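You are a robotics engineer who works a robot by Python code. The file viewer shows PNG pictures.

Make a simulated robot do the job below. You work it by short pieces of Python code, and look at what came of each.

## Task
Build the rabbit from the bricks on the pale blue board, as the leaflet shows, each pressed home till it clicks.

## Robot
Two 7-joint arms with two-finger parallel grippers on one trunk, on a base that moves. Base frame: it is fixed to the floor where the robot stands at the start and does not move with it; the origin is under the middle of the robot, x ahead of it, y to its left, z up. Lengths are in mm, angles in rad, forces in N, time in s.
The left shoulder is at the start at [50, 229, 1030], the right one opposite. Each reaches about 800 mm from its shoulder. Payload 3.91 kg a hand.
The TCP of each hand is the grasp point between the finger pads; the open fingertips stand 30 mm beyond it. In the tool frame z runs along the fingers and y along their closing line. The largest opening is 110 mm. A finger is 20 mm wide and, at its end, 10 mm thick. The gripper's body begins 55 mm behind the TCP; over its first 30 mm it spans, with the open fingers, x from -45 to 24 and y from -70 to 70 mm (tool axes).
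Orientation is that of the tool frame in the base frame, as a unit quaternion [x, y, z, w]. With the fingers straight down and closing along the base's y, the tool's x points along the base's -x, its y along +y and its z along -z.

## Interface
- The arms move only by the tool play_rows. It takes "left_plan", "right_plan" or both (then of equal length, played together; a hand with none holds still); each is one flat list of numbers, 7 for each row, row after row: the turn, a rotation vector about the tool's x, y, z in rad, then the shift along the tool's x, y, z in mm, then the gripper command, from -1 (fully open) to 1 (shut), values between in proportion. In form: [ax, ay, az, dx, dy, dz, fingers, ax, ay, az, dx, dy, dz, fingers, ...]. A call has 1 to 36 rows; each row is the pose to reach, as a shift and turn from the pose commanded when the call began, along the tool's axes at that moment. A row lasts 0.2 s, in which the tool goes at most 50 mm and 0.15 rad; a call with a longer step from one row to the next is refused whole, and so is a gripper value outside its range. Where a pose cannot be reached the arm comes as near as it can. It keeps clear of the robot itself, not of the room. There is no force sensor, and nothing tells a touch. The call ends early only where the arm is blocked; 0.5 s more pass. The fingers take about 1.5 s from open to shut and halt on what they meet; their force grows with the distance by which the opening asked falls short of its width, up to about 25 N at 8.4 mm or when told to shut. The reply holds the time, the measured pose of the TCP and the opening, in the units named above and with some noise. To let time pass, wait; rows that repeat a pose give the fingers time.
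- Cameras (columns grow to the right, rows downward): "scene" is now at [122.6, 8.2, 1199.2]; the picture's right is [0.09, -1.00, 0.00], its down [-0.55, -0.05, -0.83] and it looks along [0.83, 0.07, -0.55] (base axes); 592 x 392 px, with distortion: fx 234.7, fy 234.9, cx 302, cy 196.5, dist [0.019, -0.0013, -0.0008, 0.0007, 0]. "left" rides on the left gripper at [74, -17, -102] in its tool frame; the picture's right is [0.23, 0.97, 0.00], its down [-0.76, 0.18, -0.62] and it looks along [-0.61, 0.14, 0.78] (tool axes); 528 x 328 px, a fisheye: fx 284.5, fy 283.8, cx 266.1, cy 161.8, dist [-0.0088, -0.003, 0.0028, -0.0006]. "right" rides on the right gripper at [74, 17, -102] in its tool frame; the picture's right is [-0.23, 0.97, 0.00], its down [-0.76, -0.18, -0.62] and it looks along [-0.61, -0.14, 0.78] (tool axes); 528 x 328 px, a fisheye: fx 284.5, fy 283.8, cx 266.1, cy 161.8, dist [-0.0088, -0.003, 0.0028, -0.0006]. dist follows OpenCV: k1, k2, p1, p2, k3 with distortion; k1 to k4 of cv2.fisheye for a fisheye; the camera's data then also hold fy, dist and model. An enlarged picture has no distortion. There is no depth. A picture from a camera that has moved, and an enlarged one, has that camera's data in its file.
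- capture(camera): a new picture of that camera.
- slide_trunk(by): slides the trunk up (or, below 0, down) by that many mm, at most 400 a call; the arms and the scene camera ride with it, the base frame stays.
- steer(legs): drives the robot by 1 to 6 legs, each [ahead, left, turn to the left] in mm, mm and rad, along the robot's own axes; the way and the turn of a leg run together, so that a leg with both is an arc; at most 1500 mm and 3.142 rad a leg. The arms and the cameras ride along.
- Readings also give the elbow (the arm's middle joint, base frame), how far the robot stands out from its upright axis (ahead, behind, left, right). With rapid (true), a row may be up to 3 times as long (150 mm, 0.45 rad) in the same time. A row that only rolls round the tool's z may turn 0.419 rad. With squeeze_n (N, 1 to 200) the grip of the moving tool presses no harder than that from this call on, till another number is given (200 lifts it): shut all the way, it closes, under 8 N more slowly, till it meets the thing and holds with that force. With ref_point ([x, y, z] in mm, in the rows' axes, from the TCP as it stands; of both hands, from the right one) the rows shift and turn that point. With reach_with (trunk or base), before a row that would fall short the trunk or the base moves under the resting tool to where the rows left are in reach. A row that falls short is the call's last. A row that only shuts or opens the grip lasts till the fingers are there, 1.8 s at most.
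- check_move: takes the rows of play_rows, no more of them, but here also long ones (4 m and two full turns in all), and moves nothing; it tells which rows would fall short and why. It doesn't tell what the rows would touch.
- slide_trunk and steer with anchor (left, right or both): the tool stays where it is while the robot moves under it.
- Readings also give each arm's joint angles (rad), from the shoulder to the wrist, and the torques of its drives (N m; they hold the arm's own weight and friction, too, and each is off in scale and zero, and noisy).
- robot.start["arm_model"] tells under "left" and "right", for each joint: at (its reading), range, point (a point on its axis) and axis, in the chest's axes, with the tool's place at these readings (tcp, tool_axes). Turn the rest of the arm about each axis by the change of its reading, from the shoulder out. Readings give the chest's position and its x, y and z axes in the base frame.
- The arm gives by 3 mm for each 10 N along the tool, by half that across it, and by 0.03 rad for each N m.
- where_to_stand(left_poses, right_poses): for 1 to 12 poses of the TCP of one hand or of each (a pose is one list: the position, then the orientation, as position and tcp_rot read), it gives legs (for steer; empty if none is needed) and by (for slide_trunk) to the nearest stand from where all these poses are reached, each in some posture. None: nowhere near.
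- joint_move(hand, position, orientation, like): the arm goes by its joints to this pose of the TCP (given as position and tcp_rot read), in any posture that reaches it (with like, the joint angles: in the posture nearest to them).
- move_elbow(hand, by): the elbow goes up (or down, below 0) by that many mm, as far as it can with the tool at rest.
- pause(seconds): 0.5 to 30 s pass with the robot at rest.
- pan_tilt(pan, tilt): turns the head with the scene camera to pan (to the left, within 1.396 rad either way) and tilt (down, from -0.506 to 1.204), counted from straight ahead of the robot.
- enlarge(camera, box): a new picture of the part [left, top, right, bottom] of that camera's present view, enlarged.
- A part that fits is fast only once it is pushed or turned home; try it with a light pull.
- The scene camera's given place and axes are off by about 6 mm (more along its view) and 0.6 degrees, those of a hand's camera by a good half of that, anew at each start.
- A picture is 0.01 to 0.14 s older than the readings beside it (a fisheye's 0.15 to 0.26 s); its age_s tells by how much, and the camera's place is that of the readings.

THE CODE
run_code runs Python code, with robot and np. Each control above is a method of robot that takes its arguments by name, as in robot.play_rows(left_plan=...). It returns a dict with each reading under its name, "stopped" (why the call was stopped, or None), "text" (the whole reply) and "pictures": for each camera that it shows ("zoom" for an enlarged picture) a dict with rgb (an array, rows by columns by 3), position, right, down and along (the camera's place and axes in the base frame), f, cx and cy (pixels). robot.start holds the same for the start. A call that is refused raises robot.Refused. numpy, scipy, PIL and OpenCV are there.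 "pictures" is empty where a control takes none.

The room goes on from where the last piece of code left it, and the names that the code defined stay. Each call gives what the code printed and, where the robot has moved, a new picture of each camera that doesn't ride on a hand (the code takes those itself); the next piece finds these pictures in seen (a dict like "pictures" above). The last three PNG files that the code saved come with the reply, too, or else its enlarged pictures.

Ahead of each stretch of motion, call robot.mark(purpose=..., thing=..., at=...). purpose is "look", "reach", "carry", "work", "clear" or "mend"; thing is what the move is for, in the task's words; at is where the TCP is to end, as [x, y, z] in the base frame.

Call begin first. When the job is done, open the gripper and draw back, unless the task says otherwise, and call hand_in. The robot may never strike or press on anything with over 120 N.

Request:
begin()

```text
The code runs in /workdir/runs/start0.
time: 0.0
left_position: [420.5, 231.8, 1051.4]
left_tcp_rot: [0.0, 1.0, -0.001, 0.0]
left_finger_gap: 110.1
left_joint angles: [1.906, 0.838, -1.326, 1.728, -1.244, 2.011, -2.15]
left_joint torques: [9.83, -1.27, 5.1, -1.93, 0.06, -0.09, 0.0]
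left_elbow: [259.1, 445.9, 1107.3]
right_position: [324.7, -138.0, 1107.6]
right_tcp_rot: [0.0, 1.0, 0.001, -0.001]
right_finger_gap: 109.9
right_joint angles: [2.068, 0.644, -1.229, 1.869, -0.942, 2.011, -1.696]
right_joint torques: [10.16, -0.83, 4.27, -2.54, -0.03, -0.1, -0.04]
right_elbow: [277.2, -398.3, 1162.7]
trunk travel left (down, up): [-250.0, 253.0]
robot x, y, heading: [0.6, -1.4, 0.0]
stands out: [468.0, 295.0, 514.0, 466.0]
chest position: [-0.1, 0.8, 1030.5]
chest axes: [[1.0, 0.0, 0.0], [0.0, 1.0, 0.0], [0.0, 0.0, 1.0]]
head pan, tilt: [0.087, 0.585]
at 0 s; pictures: scene
```

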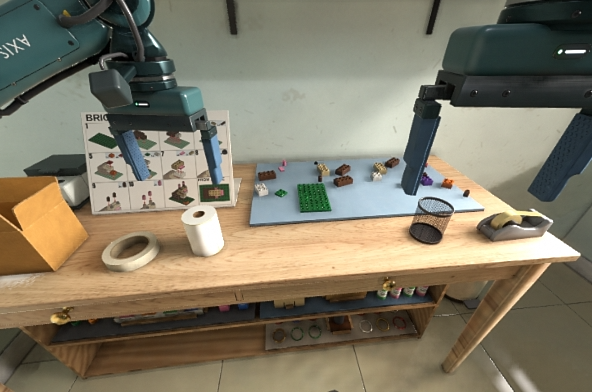

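```python
import json
print({k:v for k,v in robot.start.items() if k not in('pictures','text')})
from PIL import Image
r=robot.enlarge(camera='scene',box=[75,105,245,220])
Image.fromarray(r['pictures']['zoom']['rgb']).save('a.png')
print({k:v for k,v in r['pictures']['zoom'].items() if k!='rgb'}, r['pictures']['zoom']['rgb'].shape)
r=robot.enlarge(camera='scene',box=[245,140,365,225])
Image.fromarray(r['pictures']['zoom']['rgb']).save('b.png')
r=robot.enlarge(camera='scene',box=[360,140,490,225])
Image.fromarray(r['pictures']['zoom']['rgb']).save('c.png')
```

```text
{'stopped': None, 'time': 0.0, 'left_position': [420.5, 231.8, 1051.4], 'left_tcp_rot': [0.0, 1.0, -0.001, 0.0], 'left_finger_gap': 110.1, 'left_joint angles': [1.906, 0.838, -1.326, 1.728, -1.244, 2.011, -2.15], 'left_joint torques': [9.83, -1.27, 5.1, -1.93, 0.06, -0.09, 0.0], 'left_elbow': [259.1, 445.9, 1107.3], 'right_position': [324.7, -138.0, 1107.6], 'right_tcp_rot': [0.0, 1.0, 0.001, -0.001], 'right_finger_gap': 109.9, 'right_joint angles': [2.068, 0.644, -1.229, 1.869, -0.942, 2.011, -1.696], 'right_joint torques': [10.16, -0.83, 4.27, -2.54, -0.03, -0.1, -0.04], 'right_elbow': [277.2, -398.3, 1162.7], 'trunk travel left (down, up)': [-250.0, 253.0], 'robot x, y, heading': [0.6, -1.4, 0.0], 'stands out': [468.0, 295.0, 514.0, 466.0], 'chest position': [-0.1, 0.8, 1030.5], 'chest axes': [[1.0, 0.0, 0.0], [0.0, 1.0, 0.0], [0.0, 0.0, 1.0]], 'head pan, tilt': [0.087, 0.585], 'arm_model': {'left': {'at': [1.9052, 0.83741, -1.3261, 1.727, -1.24494, 2.00992, -2.14972], 'range': [[-1.15192, 2.96706], [-0.40143, 2.56563], [-2.56563, 2.56563], [0.03491, 2.51327], [-2.86234, 2.86234], [-2.00713, 2.00713], [-3.00197, 3.00197]], 'point': [[50.0, 164.6, 0.0], [50.0, 229.0, 0.0], [108.8, 298.1, 20.4], [258.0, 446.3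, 77.4], [320.0, 386.3, 124.1], [421.1, 231.8, 210.9], [421.1, 231.8, 155.9]], 'axis': [[0.0, -1.0, 0.0], [-0.3283, 0.0, 0.9446], [-0.6323, -0.7429, -0.2197], [0.4885, -0.1622, -0.8574], [-0.4956, 0.7571, -0.4256], [0.8367, 0.5476, -0.0002], [-0.0001, 0.0005, 1.0]], 'slides': [False, False, False, False, False, False, False], 'tcp': [421.1, 231.7, 20.9], 'tool_axes': [[-1.0, -0.0006, -0.0001], [-0.0006, 1.0, -0.0005], [0.0001, -0.0005, -1.0]]}, 'right': {'at': [2.06856, 0.6435, -1.22889, 1.86995, -0.94283, 2.00992, -1.69733], 'range': [[-1.15192, 2.96706], [-0.40143, 2.56563], [-2.56563, 2.56563], [0.03491, 2.51327], [-2.86234, 2.86234], [-2.00713, 2.00713], [-3.00197, 3.00197]], 'point': [[50.0, -164.6, 0.0], [50.0, -229.0, 0.0], [115.4, -284.8, 35.5], [274.6, -399.9, 129.7], [301.0, -320.8, 181.3], [324.4, -137.8, 268.4], [324.4, -137.7, 213.4]], 'axis': [[0.0, -1.0, 0.0], [0.4775, 0.0, -0.8786], [0.703, -0.5999, 0.382], [-0.6266, -0.2683, 0.7317], [0.1144, 0.897, 0.4269], [-0.9919, 0.1266, -0.0002], [0.0004, 0.0018, -1.0]], 'slides': [False, False, False, False, False, False, False], 'tcp': [324.5, -137.5, 78.4], 'tool_axes': [[-1.0, 0.0005, -0.0004], [0.0005, 1.0, 0.0018], [0.0004, 0.0018, -1.0]]}}}
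{'position': array([ 122.6,    8.2, 1199.2]), 'right': array([ 0.0877, -0.9962,  0.    ]), 'down': array([-0.5499, -0.0484, -0.8338]), 'along': array([ 0.8306,  0.0731, -0.5521]), 'f': 805.1, 'cx': 777.1, 'cy': 312.1, 'age_s': 0.042} (393, 592, 3)
at 0 s; pictures: a.png, b.png, c.png
```

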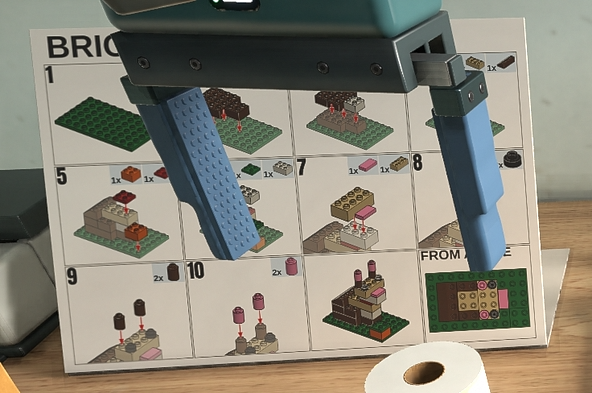

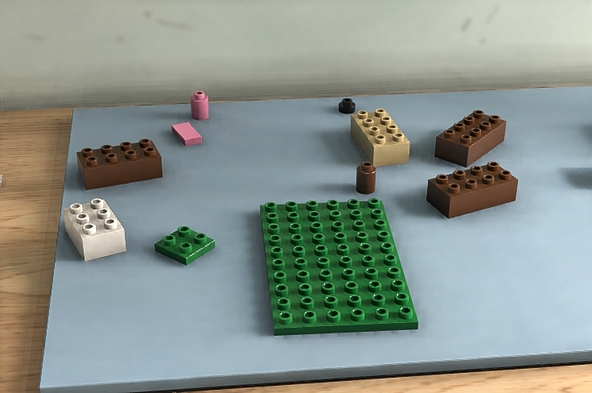

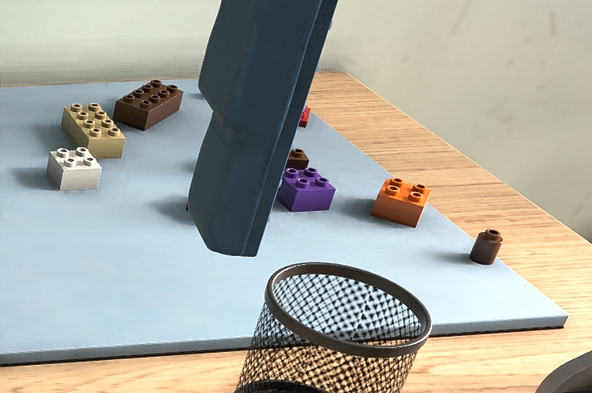

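```python
for c in ['left','right']:
    r=robot.capture(camera=c)
    p=r['pictures'][c]
    print({k:v for k,v in p.items() if k!='rgb'})
    Image.fromarray(p['rgb']).resize((1056,656),Image.LANCZOS).save(c+'.png')
print(r['text'])
```

```text
{'position': array([ 348.2,  214.6, 1153.3]), 'right': array([-2.274e-01,  9.738e-01,  2.000e-04]), 'down': array([0.7613, 0.1777, 0.6235]), 'along': array([ 0.6071,  0.1419, -0.7819]), 'f': 284.5, 'cx': 266.1, 'cy': 161.8, 'fy': 283.8, 'dist': array([-0.0088, -0.003 ,  0.0028, -0.0006]), 'model': 'fisheye', 'age_s': 0.219}
{'position': array([ 251.1, -121. , 1210.4]), 'right': array([0.227 , 0.9739, 0.0018]), 'down': array([ 0.7601, -0.1783,  0.6248]), 'along': array([ 0.6089, -0.1405, -0.7808]), 'f': 284.5, 'cx': 266.1, 'cy': 161.8, 'fy': 283.8, 'dist': array([-0.0088, -0.003 ,  0.0028, -0.0006]), 'model': 'fisheye', 'age_s': 0.228}
taken
at 0 s; pictures: left.png, right.png
```

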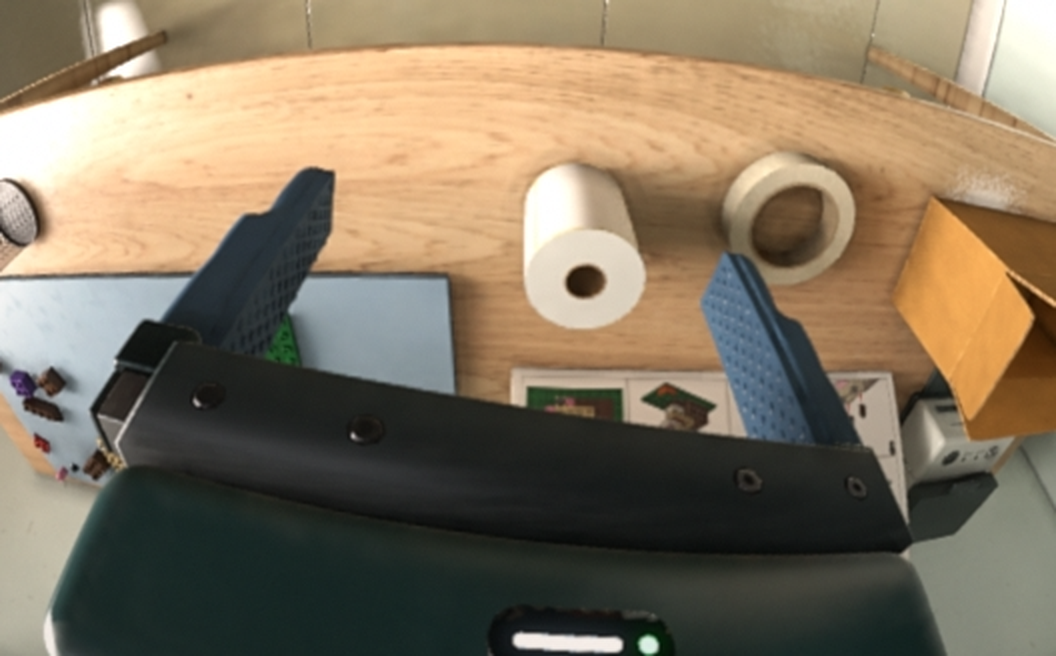

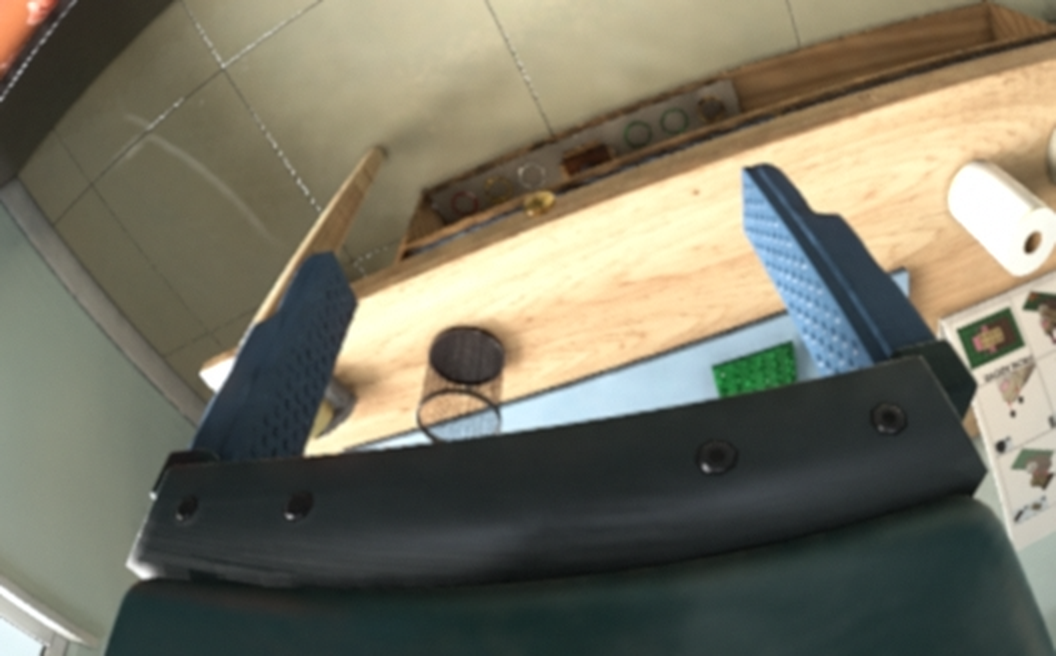

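```python
import cv2, time
from scipy.spatial.transform import Rotation as Rot
from PIL import ImageDraw
np.set_printoptions(precision=2,suppress=True,linewidth=160)
def ray(p,u,v):
    f=p['f']; fy=p.get('fy',f)
    if 'dist' in p and p['dist'] is not None:
        K=np.array([[f,0,p['cx']],[0,fy,p['cy']],[0,0,1.]])
        pt=np.array([[[u,v]]],float)
        if p.get('model')=='fisheye':
            x,y=cv2.fisheye.undistortPoints(pt,K,np.array(p['dist'],float))[0,0]
        else:
            x,y=cv2.undistortPoints(pt,K,np.array(p['dist'],float))[0,0]
    else:
        x=(u-p['cx'])/f;y=(v-p['cy'])/fy
    d=np.array(p['right'])*x+np.array(p['down'])*y+np.array(p['along'])
    return np.array(p['position'],float),d/np.linalg.norm(d)
def onz(p,u,v,z):
    o,d=ray(p,u,v); return o+d*(z-o[2])/d[2]
def proj(p,P):
    P=np.atleast_2d(np.array(P,float))-p['position']
    R=np.array([p['right'],p['down'],p['along']])
    c=P@R.T
    f=p['f']; fy=p.get('fy',f)
    K=np.array([[f,0,p['cx']],[0,fy,p['cy']],[0,0,1.]])
    if 'dist' in p and p['dist'] is not None:
        if p.get('model')=='fisheye':
            return cv2.fisheye.projectPoints(c[None],np.zeros(3),np.zeros(3),K,np.array(p['dist'],float))[0][0]
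        return cv2.projectPoints(c,np.zeros(3),np.zeros(3),K,np.array(p['dist'],float))[0][:,0]
    return np.c_[c[:,0]/c[:,2]*f+p['cx'],c[:,1]/c[:,2]*fy+p['cy']]
def tri(rs):
    A=np.zeros((3,3));b=np.zeros(3)
    for o,d in rs:
        M=np.eye(3)-np.outer(d,d);A+=M;b+=M@o
    P=np.linalg.solve(A,b)
    return P,[round(float(np.linalg.norm(np.cross(P-o,d))),1) for o,d in rs]
S=robot.capture(camera='scene')['pictures']['scene']
L=robot.capture(camera='left')['pictures']['left']
Rr=robot.capture(camera='right')['pictures']['right']
print({k:v for k,v in S.items() if k!='rgb'})
zb=robot.enlarge(camera='scene',box=[245,140,365,225])['pictures']['zoom']
print(tri([ray(zb,40,389),ray(L,449/2,275/2),ray(Rr,907/2,269/2)]))
print(tri([ray(zb,274,329),ray(Rr,793/2,343/2)]))
print(tri([ray(zb,418,324),ray(Rr,713/2,366/2)]))
za=robot.enlarge(camera='scene',box=[75,105,245,220])['pictures']['zoom']
print('leaflet',tri([ray(za,548,345),ray(L,512/2,367/2)]),tri([ray(za,65,373),ray(L,892/2,373/2)]))
print('roll',tri([ray(za,424,373),ray(L,585/2,281/2)]))
```

```text
{'position': array([ 122.6,    8.2, 1199.2]), 'right': array([ 0.09, -1.  ,  0.  ]), 'down': array([-0.55, -0.05, -0.83]), 'along': array([ 0.83,  0.07, -0.55]), 'f': 234.7, 'cx': 302.0, 'cy': 196.5, 'fy': 234.9, 'dist': array([ 0.02, -0.  , -0.  ,  0.  ,  0.  ]), 'model': 'radial', 'age_s': 0.042}
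(array([609.6 , 203.73, 774.21]), [6.2, 3.1, 3.4])
(array([662.48,  62.03, 791.62]), [2.7, 2.7])
(array([670.98, -27.5 , 794.32]), [2.1, 2.1])
leaflet (array([719.26, 279.92, 750.93]), [1.8, 1.8]) (array([632.84, 694.31, 758.14]), [3.1, 3.1])
roll (array([539.69, 292.01, 855.67]), [2.1, 2.1])
at 0 s; pictures: 010_zoom.png, 011_zoom.png
```

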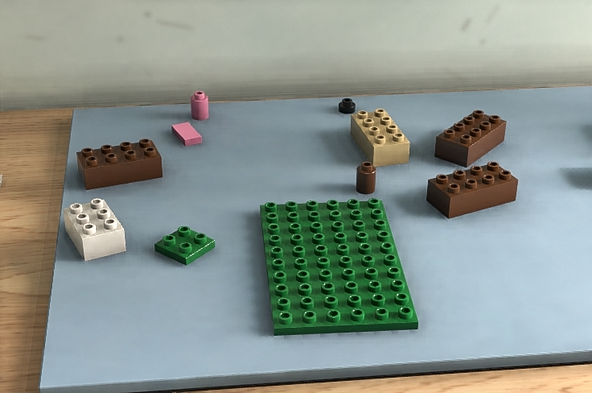

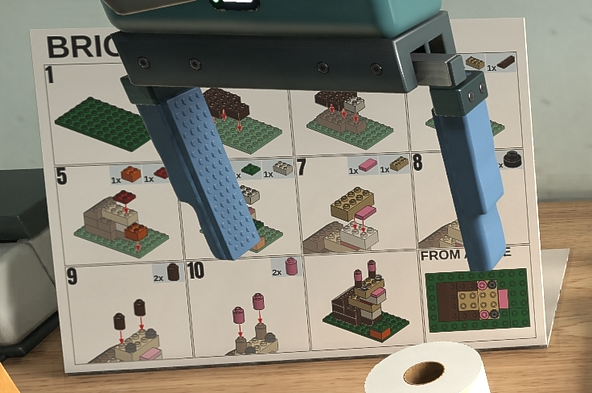

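```python
zc=robot.enlarge(camera='scene',box=[360,140,490,225])['pictures']['zoom']
for n,(u,v) in dict(bFL=(40,389),bBL=(73,108),gFL=(274,335),gFR=(418,329),gBL=(261,211),gBR=(385,206),white=(96,245),pink=(200,117),black=(346,110),tan=(380,150),brown=(472,205)).items():
    print(n,onz(zb,u,v,770))
for n,(u,v) in dict(bFR=(567,315),bBR=(320,72),brcyl=(484,260),orange=(400,215),cupTop=(345,310)).items():
    print(n,onz(zc,u,v,770))
for n,(u,v) in dict(tFL=(10,305),tM=(300,284),tFR=(578,256),cup=(425,236),disp=(510,232),tape=(131,258),roll=(207,249),box=(88,236)).items():
    print(n,onz(S,u,v,760))
```

```text
bFL [614.62 199.19 770.  ]
bBL [1001.99  276.47  770.  ]
gFL [680.72  62.6  770.  ]
gFR [695.39 -30.62 770.  ]
gBL [835.73  87.26 770.  ]
gBR [851.66  -7.71 770.  ]
white [776.96 202.57 770.  ]
pink [993.77 158.64 770.  ]
black [1019.59   29.02  770.  ]
tan [944.5   -2.66 770.  ]
brown [859.11 -74.97 770.  ]
bFR [ 751.97 -493.68  770.  ]
bBR [1148.36 -473.43  770.  ]
brcyl [ 816.53 -470.98  770.  ]
orange [ 876.12 -437.41  770.  ]
cupTop [ 744.87 -348.79  770.  ]
tFL [347.63 604.42 760.  ]
tM [441.17  40.63 760.  ]
tFR [ 582.39 -617.29  760.  ]
cup [ 620.57 -279.92  760.  ]
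disp [ 657.95 -513.16  760.  ]
tape [479.29 453.84 760.  ]
roll [522.85 284.6  760.  ]
box [542.13 619.57 760.  ]
at 0 s; pictures: 012_zoom.png
```

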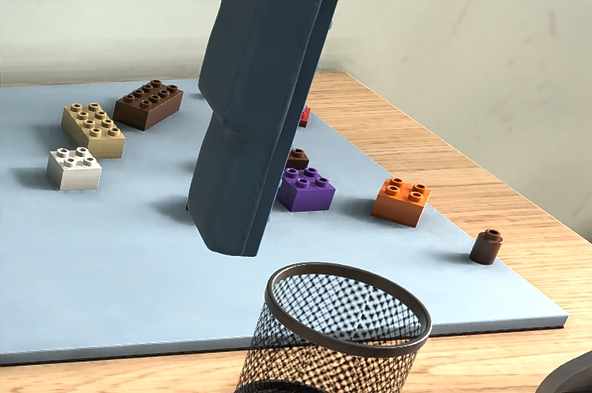

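```python
for (u,v) in [(0,180),(100,70),(180,0),(50,0),(0,70)]:
    print((u,v),[onz(Rr,u/2,v/2,z)[:2] for z in (0,200,400)])
for n,(u,v) in dict(legR=(450,372),shelfR=(432,345),shelfL=(75,376),shelfM=(265,358)).items():
    print(n,onz(S,u,v,0),onz(S,u,v,100))
q=[0,1,0,0]
for P in ([760,30,790],[1020,29,790],[1000,158,790]):
    print(P,robot.where_to_stand(left_poses=[P+q]))
print(robot.where_to_stand(right_poses=[[1100,-400,790]+q]))
Image.fromarray(S['rgb']).resize((1184,784),Image.LANCZOS).save('a.png')
```

```text
(0, 180) [array([  238.17, -1852.29]), array([  240.3 , -1566.22]), array([  242.44, -1280.15])]
(100, 70) [array([  142.08, -1217.14]), array([  160.09, -1036.02]), array([ 178.1, -854.9])]
(180, 0) [array([  94.36, -902.84]), array([ 120.26, -773.65]), array([ 146.16, -644.47])]
(50, 0) [array([ -117.01, -1294.96]), array([  -56.18, -1100.98]), array([   4.64, -907.  ])]
(0, 70) [array([  -52.84, -1602.49]), array([   -2.62, -1357.69]), array([   47.6, -1112.9])]
legR [ 616.64 -588.53    0.  ] [ 575.44 -538.77  100.  ]
shelfR [ 720.16 -552.46    0.  ] [ 670.33 -505.71  100.  ]
shelfL [ 465.08 1007.6     0.  ] [436.52 924.26 100.  ]
shelfM [594.72 218.08   0.  ] [555.35 200.58 100.  ]
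[760, 30, 790] {'stopped': None, 'text': 'legs: [[225.0, -150.0, 0.0]]\nby: 0.0', 'legs': [[225.0, -150.0, 0.0]], 'by': 0.0, 'pictures': {}}
[1020, 29, 790] {'stopped': None, 'text': 'legs: [[300.0, -150.0, 0.0], [0.0, 0.0, -1.047]]\nby: -200.0', 'legs': [[300.0, -150.0, 0.0], [0.0, 0.0, -1.047]], 'by': -200.0, 'pictures': {}}
[1000, 158, 790] {'stopped': None, 'text': 'legs: [[225.0, 75.0, 0.0], [0.0, 0.0, -1.047]]\nby: 0.0', 'legs': [[225.0, 75.0, 0.0], [0.0, 0.0, -1.047]], 'by': 0.0, 'pictures': {}}
{'stopped': None, 'text': 'legs: [[300.0, -375.0, 0.0], [0.0, 0.0, 1.047]]\nby: 0.0', 'legs': [[300.0, -375.0, 0.0], [0.0, 0.0, 1.047]], 'by': 0.0, 'pictures': {}}
at 0 s; pictures: scene, a.png
```

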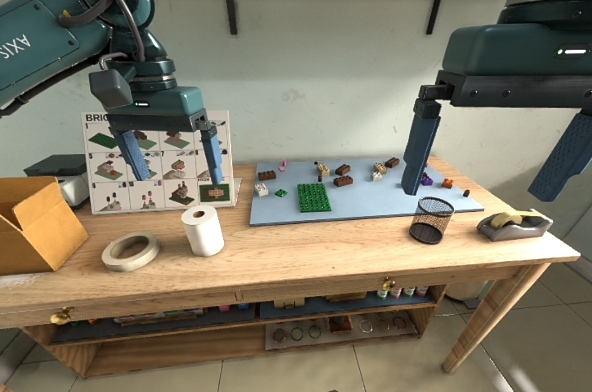

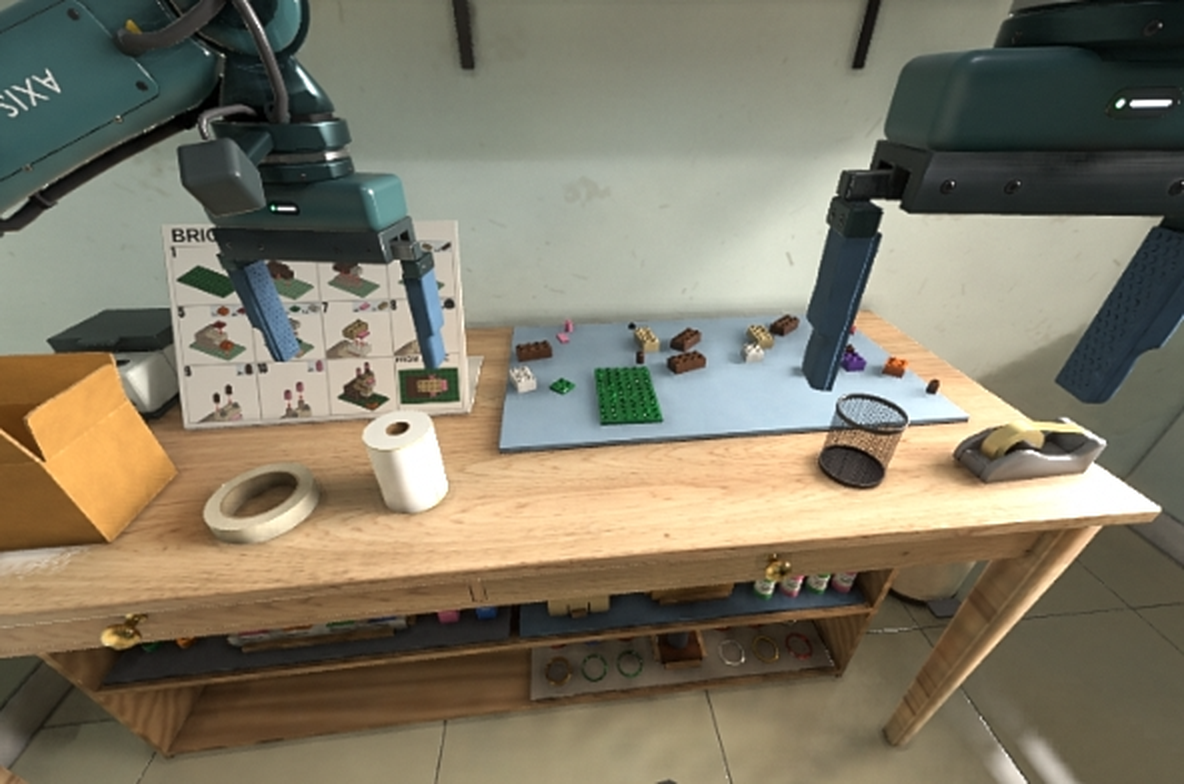

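```python
robot.mark(purpose='look',thing='room between base and table',at=[420,232,1051])
r=robot.pan_tilt(pan=0.19,tilt=1.2)
print(r['text'])
S2=robot.capture(camera='scene')['pictures']['scene']
print({k:v for k,v in S2.items() if k!='rgb'})
Image.fromarray(S2['rgb']).resize((1184,784),Image.LANCZOS).save('a.png')
```

```text
time: 1.4
left_position: [420.5, 231.8, 1051.4]
left_tcp_rot: [0.0, 1.0, -0.001, 0.0]
left_finger_gap: 110.1
left_joint angles: [1.906, 0.838, -1.326, 1.726, -1.244, 2.011, -2.15]
left_joint torques: [9.83, -1.19, 5.05, -1.93, 0.07, -0.09, -0.01]
left_elbow: [259.1, 445.9, 1107.3]
right_position: [324.7, -138.0, 1107.6]
right_tcp_rot: [0.0, 1.0, 0.001, -0.001]
right_finger_gap: 109.9
right_joint angles: [2.068, 0.644, -1.229, 1.869, -0.942, 2.011, -1.696]
right_joint torques: [10.28, -0.51, 4.59, -2.62, 0.02, -0.12, -0.07]
right_elbow: [277.2, -398.3, 1162.7]
trunk travel left (down, up): [-250.0, 253.0]
robot x, y, heading: [0.6, -1.4, 0.0]
stands out: [468.0, 295.0, 514.0, 466.0]
chest position: [-0.1, 0.8, 1030.5]
chest axes: [[1.0, 0.0, 0.0], [0.0, 1.0, 0.0], [0.0, 0.0, 1.0]]
head pan, tilt: [0.19, 1.201]
{'position': array([  86.2,   11. , 1151. ]), 'right': array([ 0.19, -0.98,  0.  ]), 'down': array([-0.92, -0.18, -0.36]), 'along': array([ 0.36,  0.07, -0.93]), 'f': 234.7, 'cx': 302.0, 'cy': 196.5, 'fy': 234.9, 'dist': array([ 0.02, -0.  , -0.  ,  0.  ,  0.  ]), 'model': 'radial', 'age_s': 0.045}
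at 1 s; pictures: scene, a.png
```

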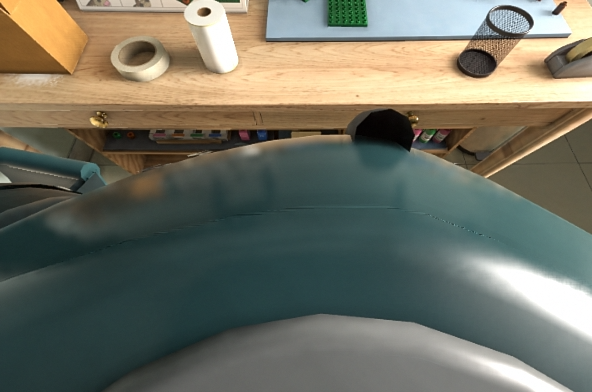

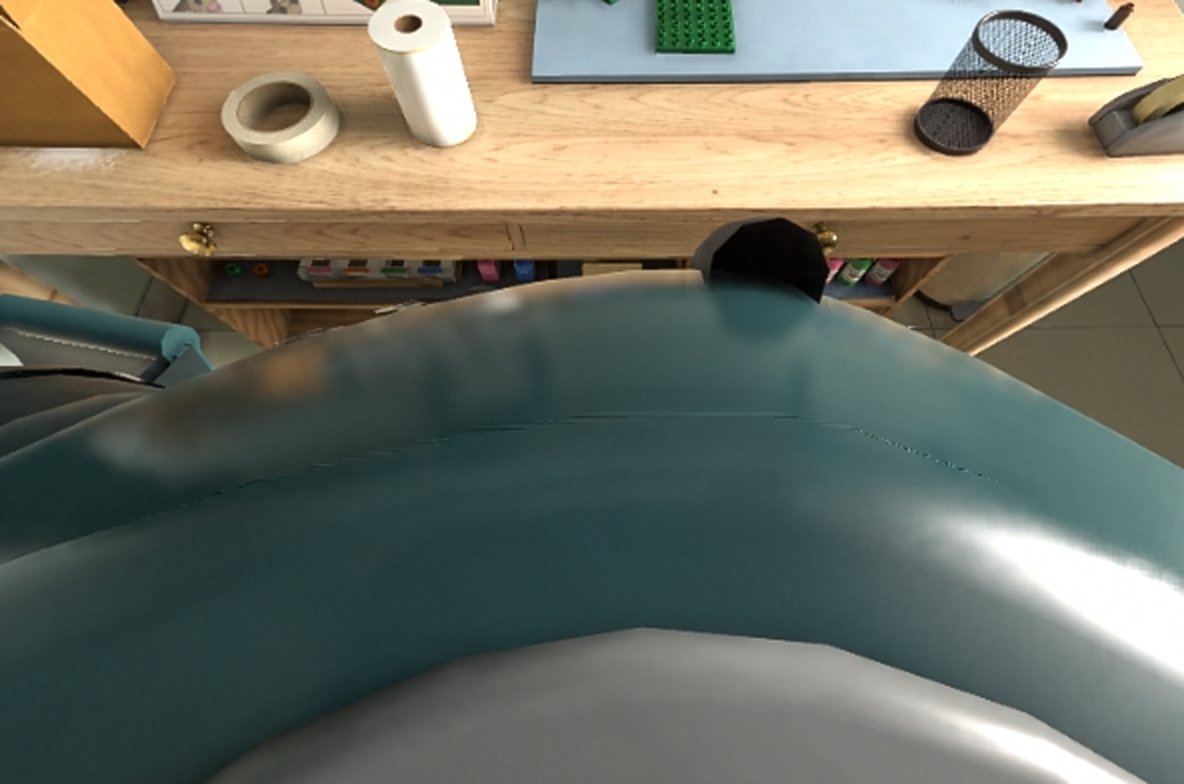

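```python
from scipy.spatial.transform import Slerp
state={}
def upd(r):
    for k,v in r.items():
        if k not in('pictures',): state[k]=v
    return r
upd(r)
def pose(h):
    return np.array(state[h+'_position'],float),Rot.from_quat(state[h+'_tcp_rot'])
R0=Rot.from_quat([0,1,0,0])
def down(yaw,tilt=0.):
    # yaw about base z (0: camera looks along +x); tilt>0 leans fingertips along the camera's looking direction
    return Rot.from_euler('z',yaw)*Rot.from_euler('y',-tilt)*R0
def gcmd(gap): return float(np.clip(1-2*gap/110.,-1,1))
grip={'left':-1.,'right':-1.}
def path(p0,r0,wps,vmax=40.,wmax=0.13,nmin=1):
    # wps: list of (pos,rot); smooth path with eased ends
    Ps=[np.array(p0,float)]+[np.array(w[0],float) for w in wps]; Rs=[r0]+[w[1] for w in wps]
    c=[max(np.linalg.norm(Ps[i+1]-Ps[i])/vmax,(Rs[i].inv()*Rs[i+1]).magnitude()/wmax,1e-3) for i in range(len(wps))]
    T=np.r_[0,np.cumsum(c)]; tot=T[-1]
    n=max(nmin,int(np.ceil(tot+(1.5 if tot>1.5 else 0))))
    w=np.ones(n)
    if n>=4: w[0]=.55; w[-1]=.35; w[-2]=.75
    s=np.cumsum(w)/w.sum()*tot; s[-1]=tot
    sl=Slerp(T,Rot.concatenate(Rs))
    return [(np.array([np.interp(t,T,[p[k] for p in Ps]) for k in range(3)]),sl(min(t,tot))) for t in s]
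def rows(p0,r0,pts,g):
    out=[]
    gs=g if np.ndim(g) else [g]*len(pts)
    for (p,r_),gg in zip(pts,gs):
        out+=list((r0.inv()*r_).as_rotvec())+list(r0.inv().apply(p-p0))+[float(gg)]
    return [float(x) for x in out]
def brief(hs=('left','right')):
    for h in hs:
        p,r_=pose(h); M=r_.as_matrix()
        print(h,p,'yaw %.3f'%np.arctan2(-M[0,1],M[1,1]),'z-axis',np.round(M[:,2],3).tolist(),'gap',state[h+'_finger_gap'],'q',state[h+'_joint angles'],'elbow',state[h+'_elbow'])
    print('t',state['time'],'stopped',state['stopped'],'base',state['robot x, y, heading'],'chest z',state['chest position'][2],'out',state['stands out'])
p0,r0=pose('left')
for tgt,yaw in [([330,400,1000],-1.75),([330,420,980],-1.9)]:
    pts=path(p0,r0,[(tgt,down(yaw))])
    print(len(pts),robot.check_move(left_plan=rows(p0,r0,pts,-1))['text'])
for n,(u,v) in dict(e0=(100,210),e1=(600,206),e2=(1100,203),knobR=(826,237),knobL=(195,238),bFL=(532,76),bFR=(1142,66)).items():
    print(n,onz(S2,u/2,v/2,760))
print(tri([ray(S2,826/2,237/2),ray(S,779/2,568/2),ray(Rr,539/2,204/2)]))
print(tri([ray(S2,532/2,76/2),ray(zb,40,389),ray(L,449/2,275/2),ray(Rr,907/2,269/2)]))
```

```text
15 left hand would fall short: row 7, 8, 9, 10, 11, 12, 13, 14, 15 (row 7: joint 6, 7 at its end (1 is at the shoulder); short by 11.0 mm and 0.087 rad; another posture of the arm reaches the last pose; with reach_with the robot looks for a place from which the rows are in reach)
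17 left hand would fall short: row 7, 8, 9, 10, 11, 12, 13, 14, 15, 16, 17 (row 7: joint 6, 7 at its end (1 is at the shoulder); short by 7.0 mm and 0.052 rad; another posture of the arm reaches the last pose; with reach_with the robot looks for a place from which the rows are in reach)
e0 [334.27 586.51 760.  ]
e1 [441.43  83.94 760.  ]
e2 [ 537.73 -422.2   760.  ]
knobR [ 444.86 -149.61  760.  ]
knobL [321.06 476.46 760.  ]
bFL [617.28 201.39 760.  ]
bFR [ 757.88 -501.72  760.  ]
(array([ 499.86, -172.33,  703.15]), [2.4, 1.9, 1.2])
(array([612.3 , 203.5 , 769.05]), [6.3, 5.0, 3.2, 6.6])
at 1 s; pictures: scene
```

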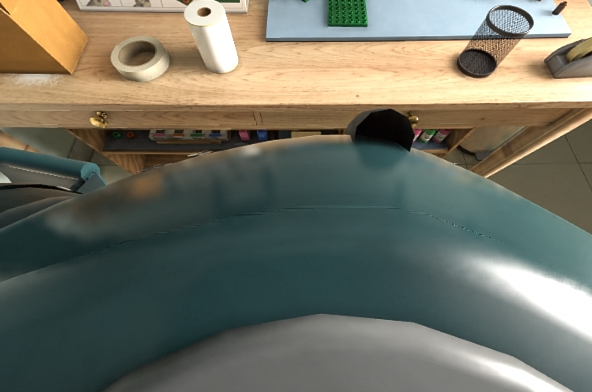

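```python
from scipy.optimize import least_squares
AM=robot.start['arm_model']
def fk(h,q,full=False):
    m=AM[h]; R=np.eye(3); t=np.zeros(3); pts=[]
    for i in range(7):
        a=np.array(m['axis'][i]); a=a/np.linalg.norm(a); c=np.array(m['point'][i])
        pts.append(R@c+t)
        Ri=Rot.from_rotvec(a*(q[i]-m['at'][i])).as_matrix()
        t=R@(c-Ri@c)+t; R=R@Ri
    P=R@np.array(m['tcp'])+t; M=R@np.array(m['tool_axes']).T
    return (P,M,pts) if full else (P,M)
def chest(base=None,z=None):
    if base is None:
        return np.array(state['chest position']),np.array(state['chest axes']).T
    return np.array([base[0],base[1],z]),Rot.from_euler('z',base[2]).as_matrix()
def ik(h,P,Rt,q0,ch=None,w=0.5):
    c,C=ch if ch is not None else chest()
    Pl=C.T@(np.array(P,float)-c); Ml=C.T@Rt.as_matrix()
    lo,hi=np.array(AM[h]['range']).T
    q0=np.clip(q0,lo+1e-3,hi-1e-3)
    def f(q):
        p,M=fk(h,q)
        return np.r_[p-Pl,300*Rot.from_matrix(M@Ml.T).as_rotvec(),w*(q-q0)]
    s=least_squares(f,q0,bounds=(lo,hi))
    return s.x,np.linalg.norm(s.fun[:6])
for h in('left','right'):
    P,M=fk(h,state[h+'_joint angles']);print(P+state['chest position'],M.round(2).tolist())
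pl,rl=pose('left');pr,rr=pose('right')
def both(wl,wr,**k):
    pl,rl=pose('left');pr,rr=pose('right')
    a=path(pl,rl,wl,**k);b=path(pr,rr,wr,**k);n=max(len(a),len(b))
    a=path(pl,rl,wl,nmin=n,**k);b=path(pr,rr,wr,nmin=n,**k)
    return rows(pl,rl,a,grip['left']),rows(pr,rr,b,grip['right'])
for tl,tr in [([330,440,1010],[330,-380,1050]),([300,450,1000],[340,-350,1050])]:
    A,B=both([((pl+tl)/2,down(1.7)),(tl,down(3.4))],[((pr+tr)/2,down(-1.7)),(tr,down(-3.4))],wmax=0.135)
    print(len(A)//7,robot.check_move(left_plan=A,right_plan=B)['text'])
    for h,t,y in(('left',tl,3.4),('right',tr,-3.4)):
        q=np.array(state[h+'_joint angles']);q[6]=0.3
        q,e=ik(h,t,down(y),q); print(h,q,e,fk(h,q,True)[2][3]+state['chest position'])
```

```text
[ 420.91  232.9  1051.8 ] [[-1.0, -0.0, -0.0], [-0.0, 1.0, -0.0], [0.0, -0.0, -1.0]]
[ 324.49 -137.03 1108.89] [[-1.0, 0.0, -0.0], [0.0, 1.0, 0.0], [0.0, 0.0, -1.0]]
27 left hand would fall short: row 25, 26, 27 (row 25: joint 6, 7 at its end (1 is at the shoulder); short by 5.0 mm and 2.67 rad; another posture of the arm reaches the last pose; with reach_with the robot looks for a place from which the rows are in reach)
right hand would fall short: row 25, 26, 27 (row 25: joint 6, 7 at its end (1 is at the shoulder); short by 6.0 mm and 2.461 rad; another posture of the arm reaches the last pose; with reach_with the robot looks for a place from which the rows are in reach)
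left [ 2.8   1.47 -2.3   1.89 -1.31  2.01  0.7 ] 0.01570305988375472 [  77.58  536.84 1068.42]
right [ 2.62  1.33 -2.04  1.93 -1.14  2.01  0.89] 0.0048068319585365255 [ 103.33 -524.81 1105.61]
27 left hand would fall short: row 24, 25, 26, 27 (row 24: joint 1, 6 at its end (1 is at the shoulder); short by 10.0 mm and 0.14 rad; another posture of the arm reaches the last pose; with reach_with the robot looks for a place from which the rows are in reach)
right hand would fall short: row 25, 26, 27 (row 25: joint 6, 7 at its end (1 is at the shoulder); short by 5.0 mm and 2.356 rad; another posture of the arm reaches the last pose; with reach_with the robot looks for a place from which the rows are in reach)
left [ 0.89  1.66 -0.39  1.98 -1.3   2.01  0.67] 0.021458308893720288 [  44.78  539.12 1058.27]
right [ 2.35  1.27 -1.75  1.94 -1.13  2.01  1.  ] 0.002322897953595316 [ 130.53 -518.64 1105.47]
at 1 s; pictures: scene
```

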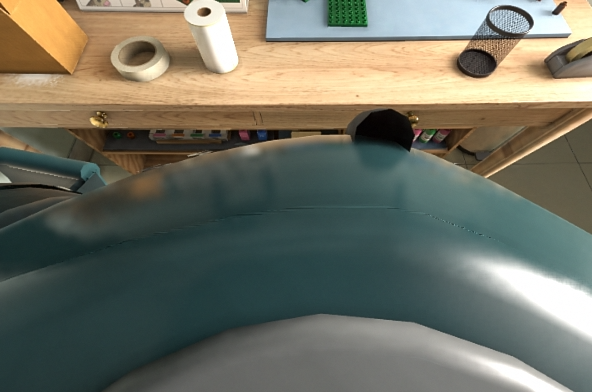

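```python
tl,tr=np.array([350,430,980.]),np.array([340,-350,1020.])
A,B=both([((pl+tl)/2,down(1.55)),(tl,down(3.1))],[((pr+tr)/2,down(-1.55)),(tr,down(-3.1))],wmax=0.135)
c=robot.check_move(left_plan=A,right_plan=B)['text'];print(len(A)//7,c)
if 'short' not in c:
    robot.mark(purpose='look',thing='leaflet and bricks (hands out of the line of sight)',at=list(tl))
    upd(robot.play_rows(left_plan=A,right_plan=B))
    upd(robot.pan_tilt(pan=0.19,tilt=0.55));brief()
    for c in ['left','right']:
        p=robot.capture(camera=c)['pictures'][c]
        globals()[c[0].upper()+'2']=p
        Image.fromarray(p['rgb']).resize((1056,656),Image.LANCZOS).save(c+'.png')
```

```text
25 every row is in reach
left [351.1 430.2 979.8] yaw 3.100 z-axis [0.002, -0.0, -1.0] gap 110.1 q [2.232, 1.468, -1.812, 1.899, -1.368, 1.944, 0.417] elbow [92.7, 536.1, 1057.0]
right [ 340.6 -349.1 1022.6] yaw -3.102 z-axis [0.002, 0.0, -1.0] gap 109.9 q [2.475, 1.3, -1.965, 2.004, -1.152, 1.908, 0.689] elbow [118.4, -523.8, 1102.6]
t 8.2 stopped None base [0.6, -1.4, 0.0] chest z 1030.1 out [452.0, 295.0, 595.0, 589.0]
at 8 s; pictures: scene, left.png, right.png
```

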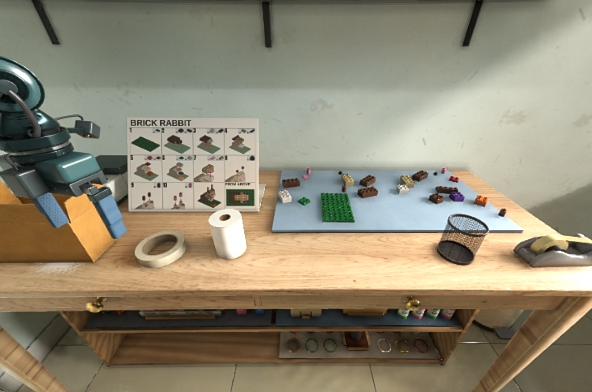

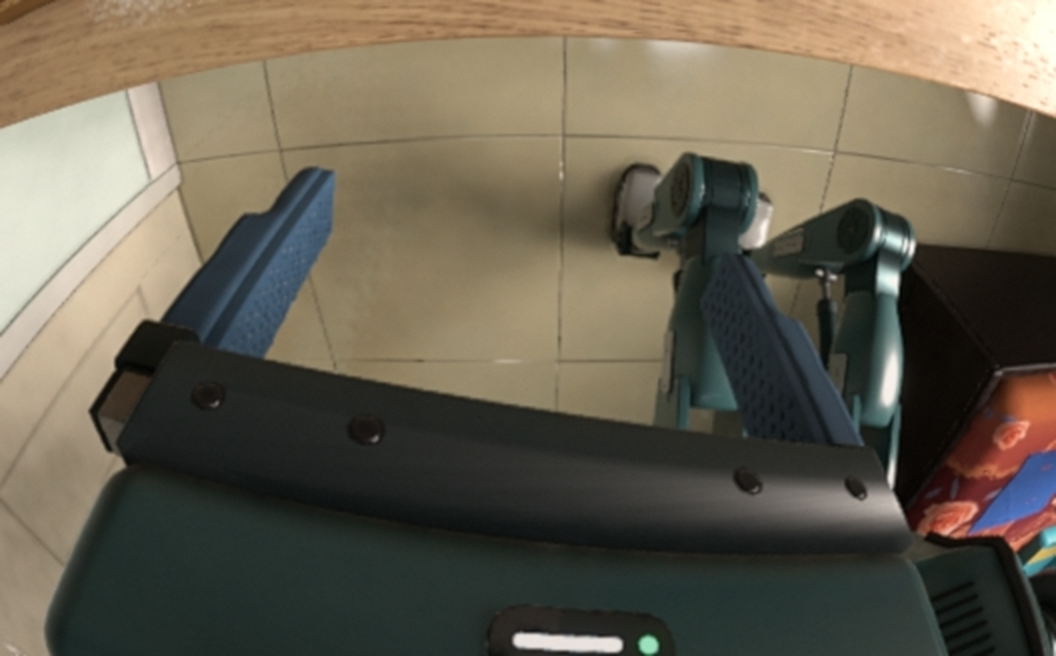

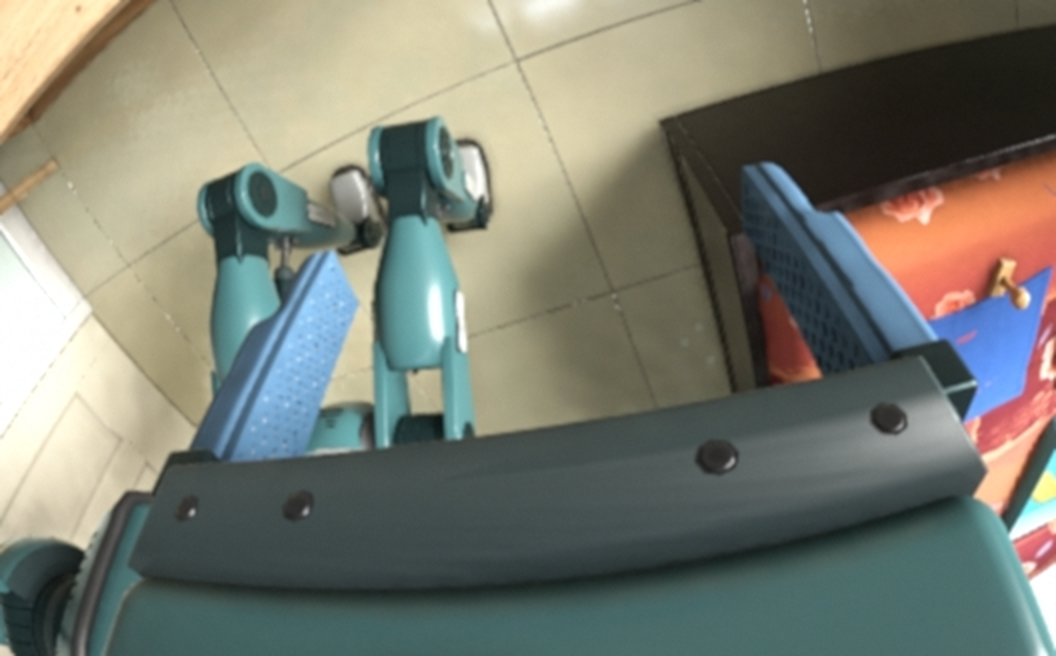

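```python
print('left knee front',tri([ray(L2,720/2,158/2),ray(R2,222/2,176/2)]))
print('right knee front',tri([ray(L2,885/2,208/2),ray(R2,405/2,121/2)]))
print('left toe',onz(L2,640/2,165/2,20),onz(R2,347/2,166/2,20),'right toe',onz(L2,762/2,193/2,20),onz(R2,468/2,140/2,20))
print('cabinet floor corner',onz(R2,664/2,120/2,0),onz(L2,915/2,245/2,0),'top',tri([ray(L2,1000/2,372/2),ray(R2,735/2,235/2)]))
def zoom(cam,box,name=None,scale=1):
    p=robot.enlarge(camera=cam,box=[float(b) for b in box])['pictures']['zoom']
    if name:
        im=Image.fromarray(p['rgb'])
        if scale!=1: im=im.resize((int(im.width*scale),int(im.height*scale)),Image.LANCZOS)
        im.save(name)
    return p
z1=zoom('scene',[122,115,266,215],'a.png',2)
z2=zoom('scene',[160,122,260,188],'b.png',2)
z3=zoom('scene',[165,150,265,216],'c.png',2)
```

```text
left knee front (array([215.78, 151.31, 396.65]), [2.2, 2.2])
right knee front (array([ 213.57, -150.86,  386.07]), [3.6, 3.6])
left toe [ 41.09 150.6   20.  ] [ 53.73 107.9   20.  ] right toe [  44.07 -130.82   20.  ] [  48.8  -161.57   20.  ]
cabinet floor corner [  14.62 -565.31   -0.  ] [  21.24 -634.97    0.  ] top (array([  12.99, -563.54,  484.96]), [0.5, 0.5])
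at 8 s; pictures: a.png, b.png, c.png
```

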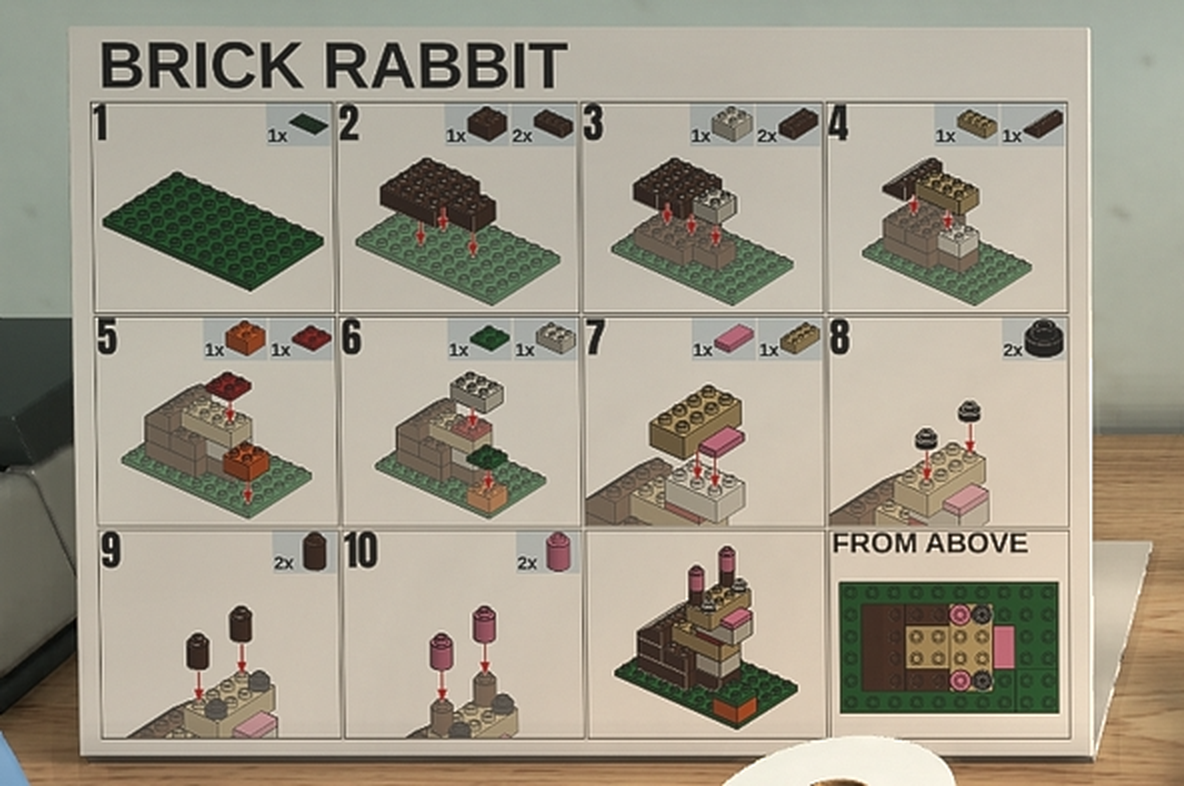

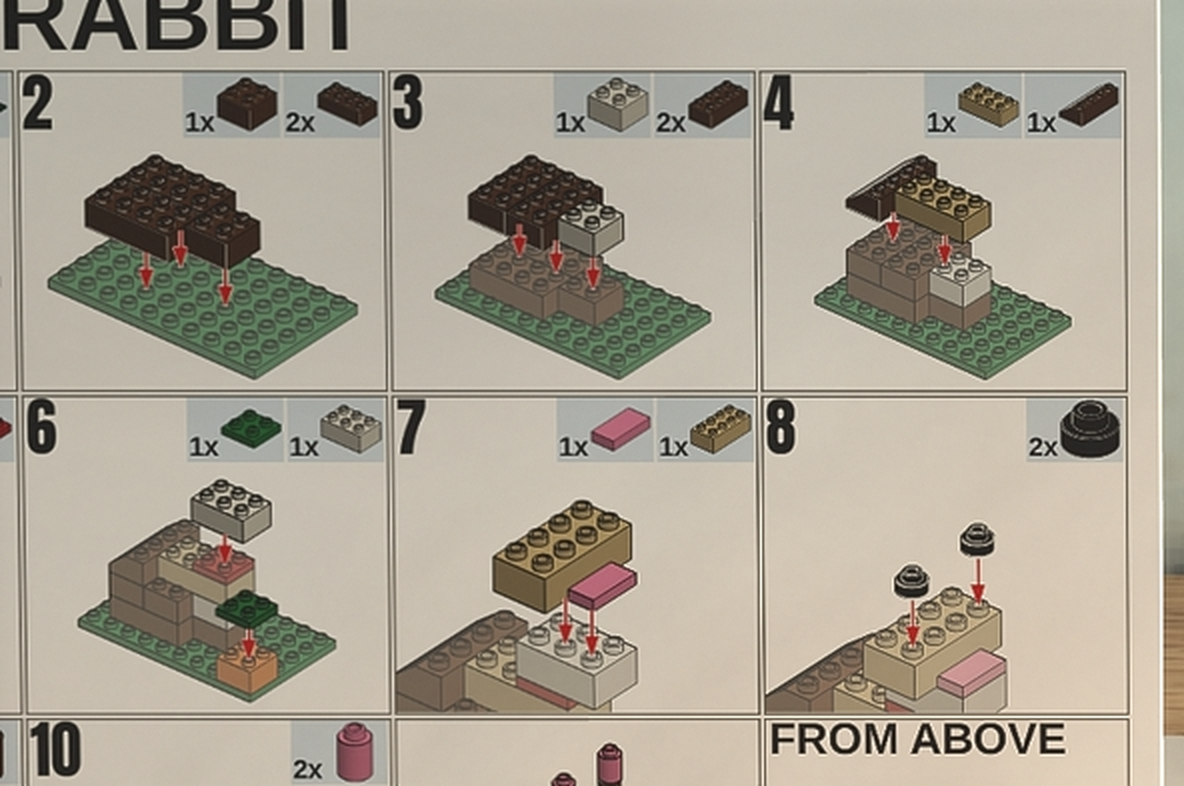

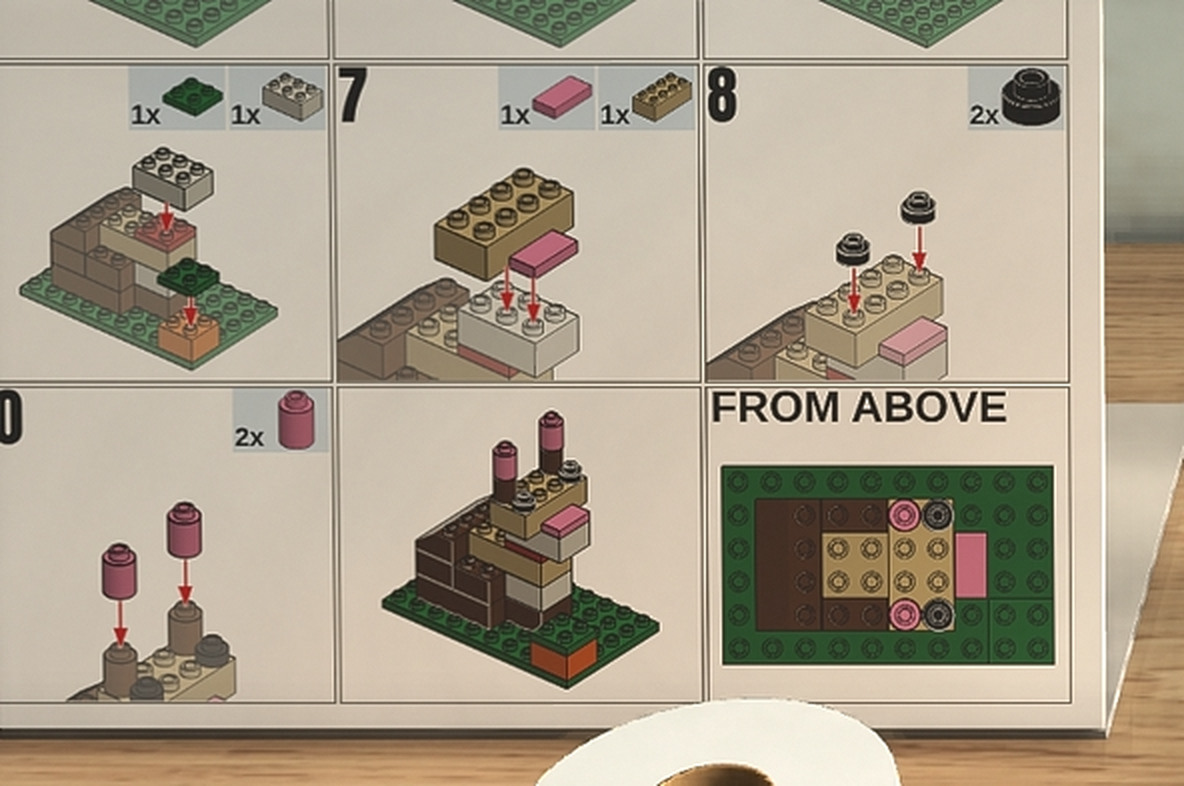

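```python
z4=zoom('scene',[275,158,385,230],'a.png',2)
z5=zoom('scene',[385,155,515,240],'b.png',2)
z6=zoom('scene',[124,122,224,188],'c.png',2)
```

```text
at 8 s; pictures: a.png, b.png, c.png
```

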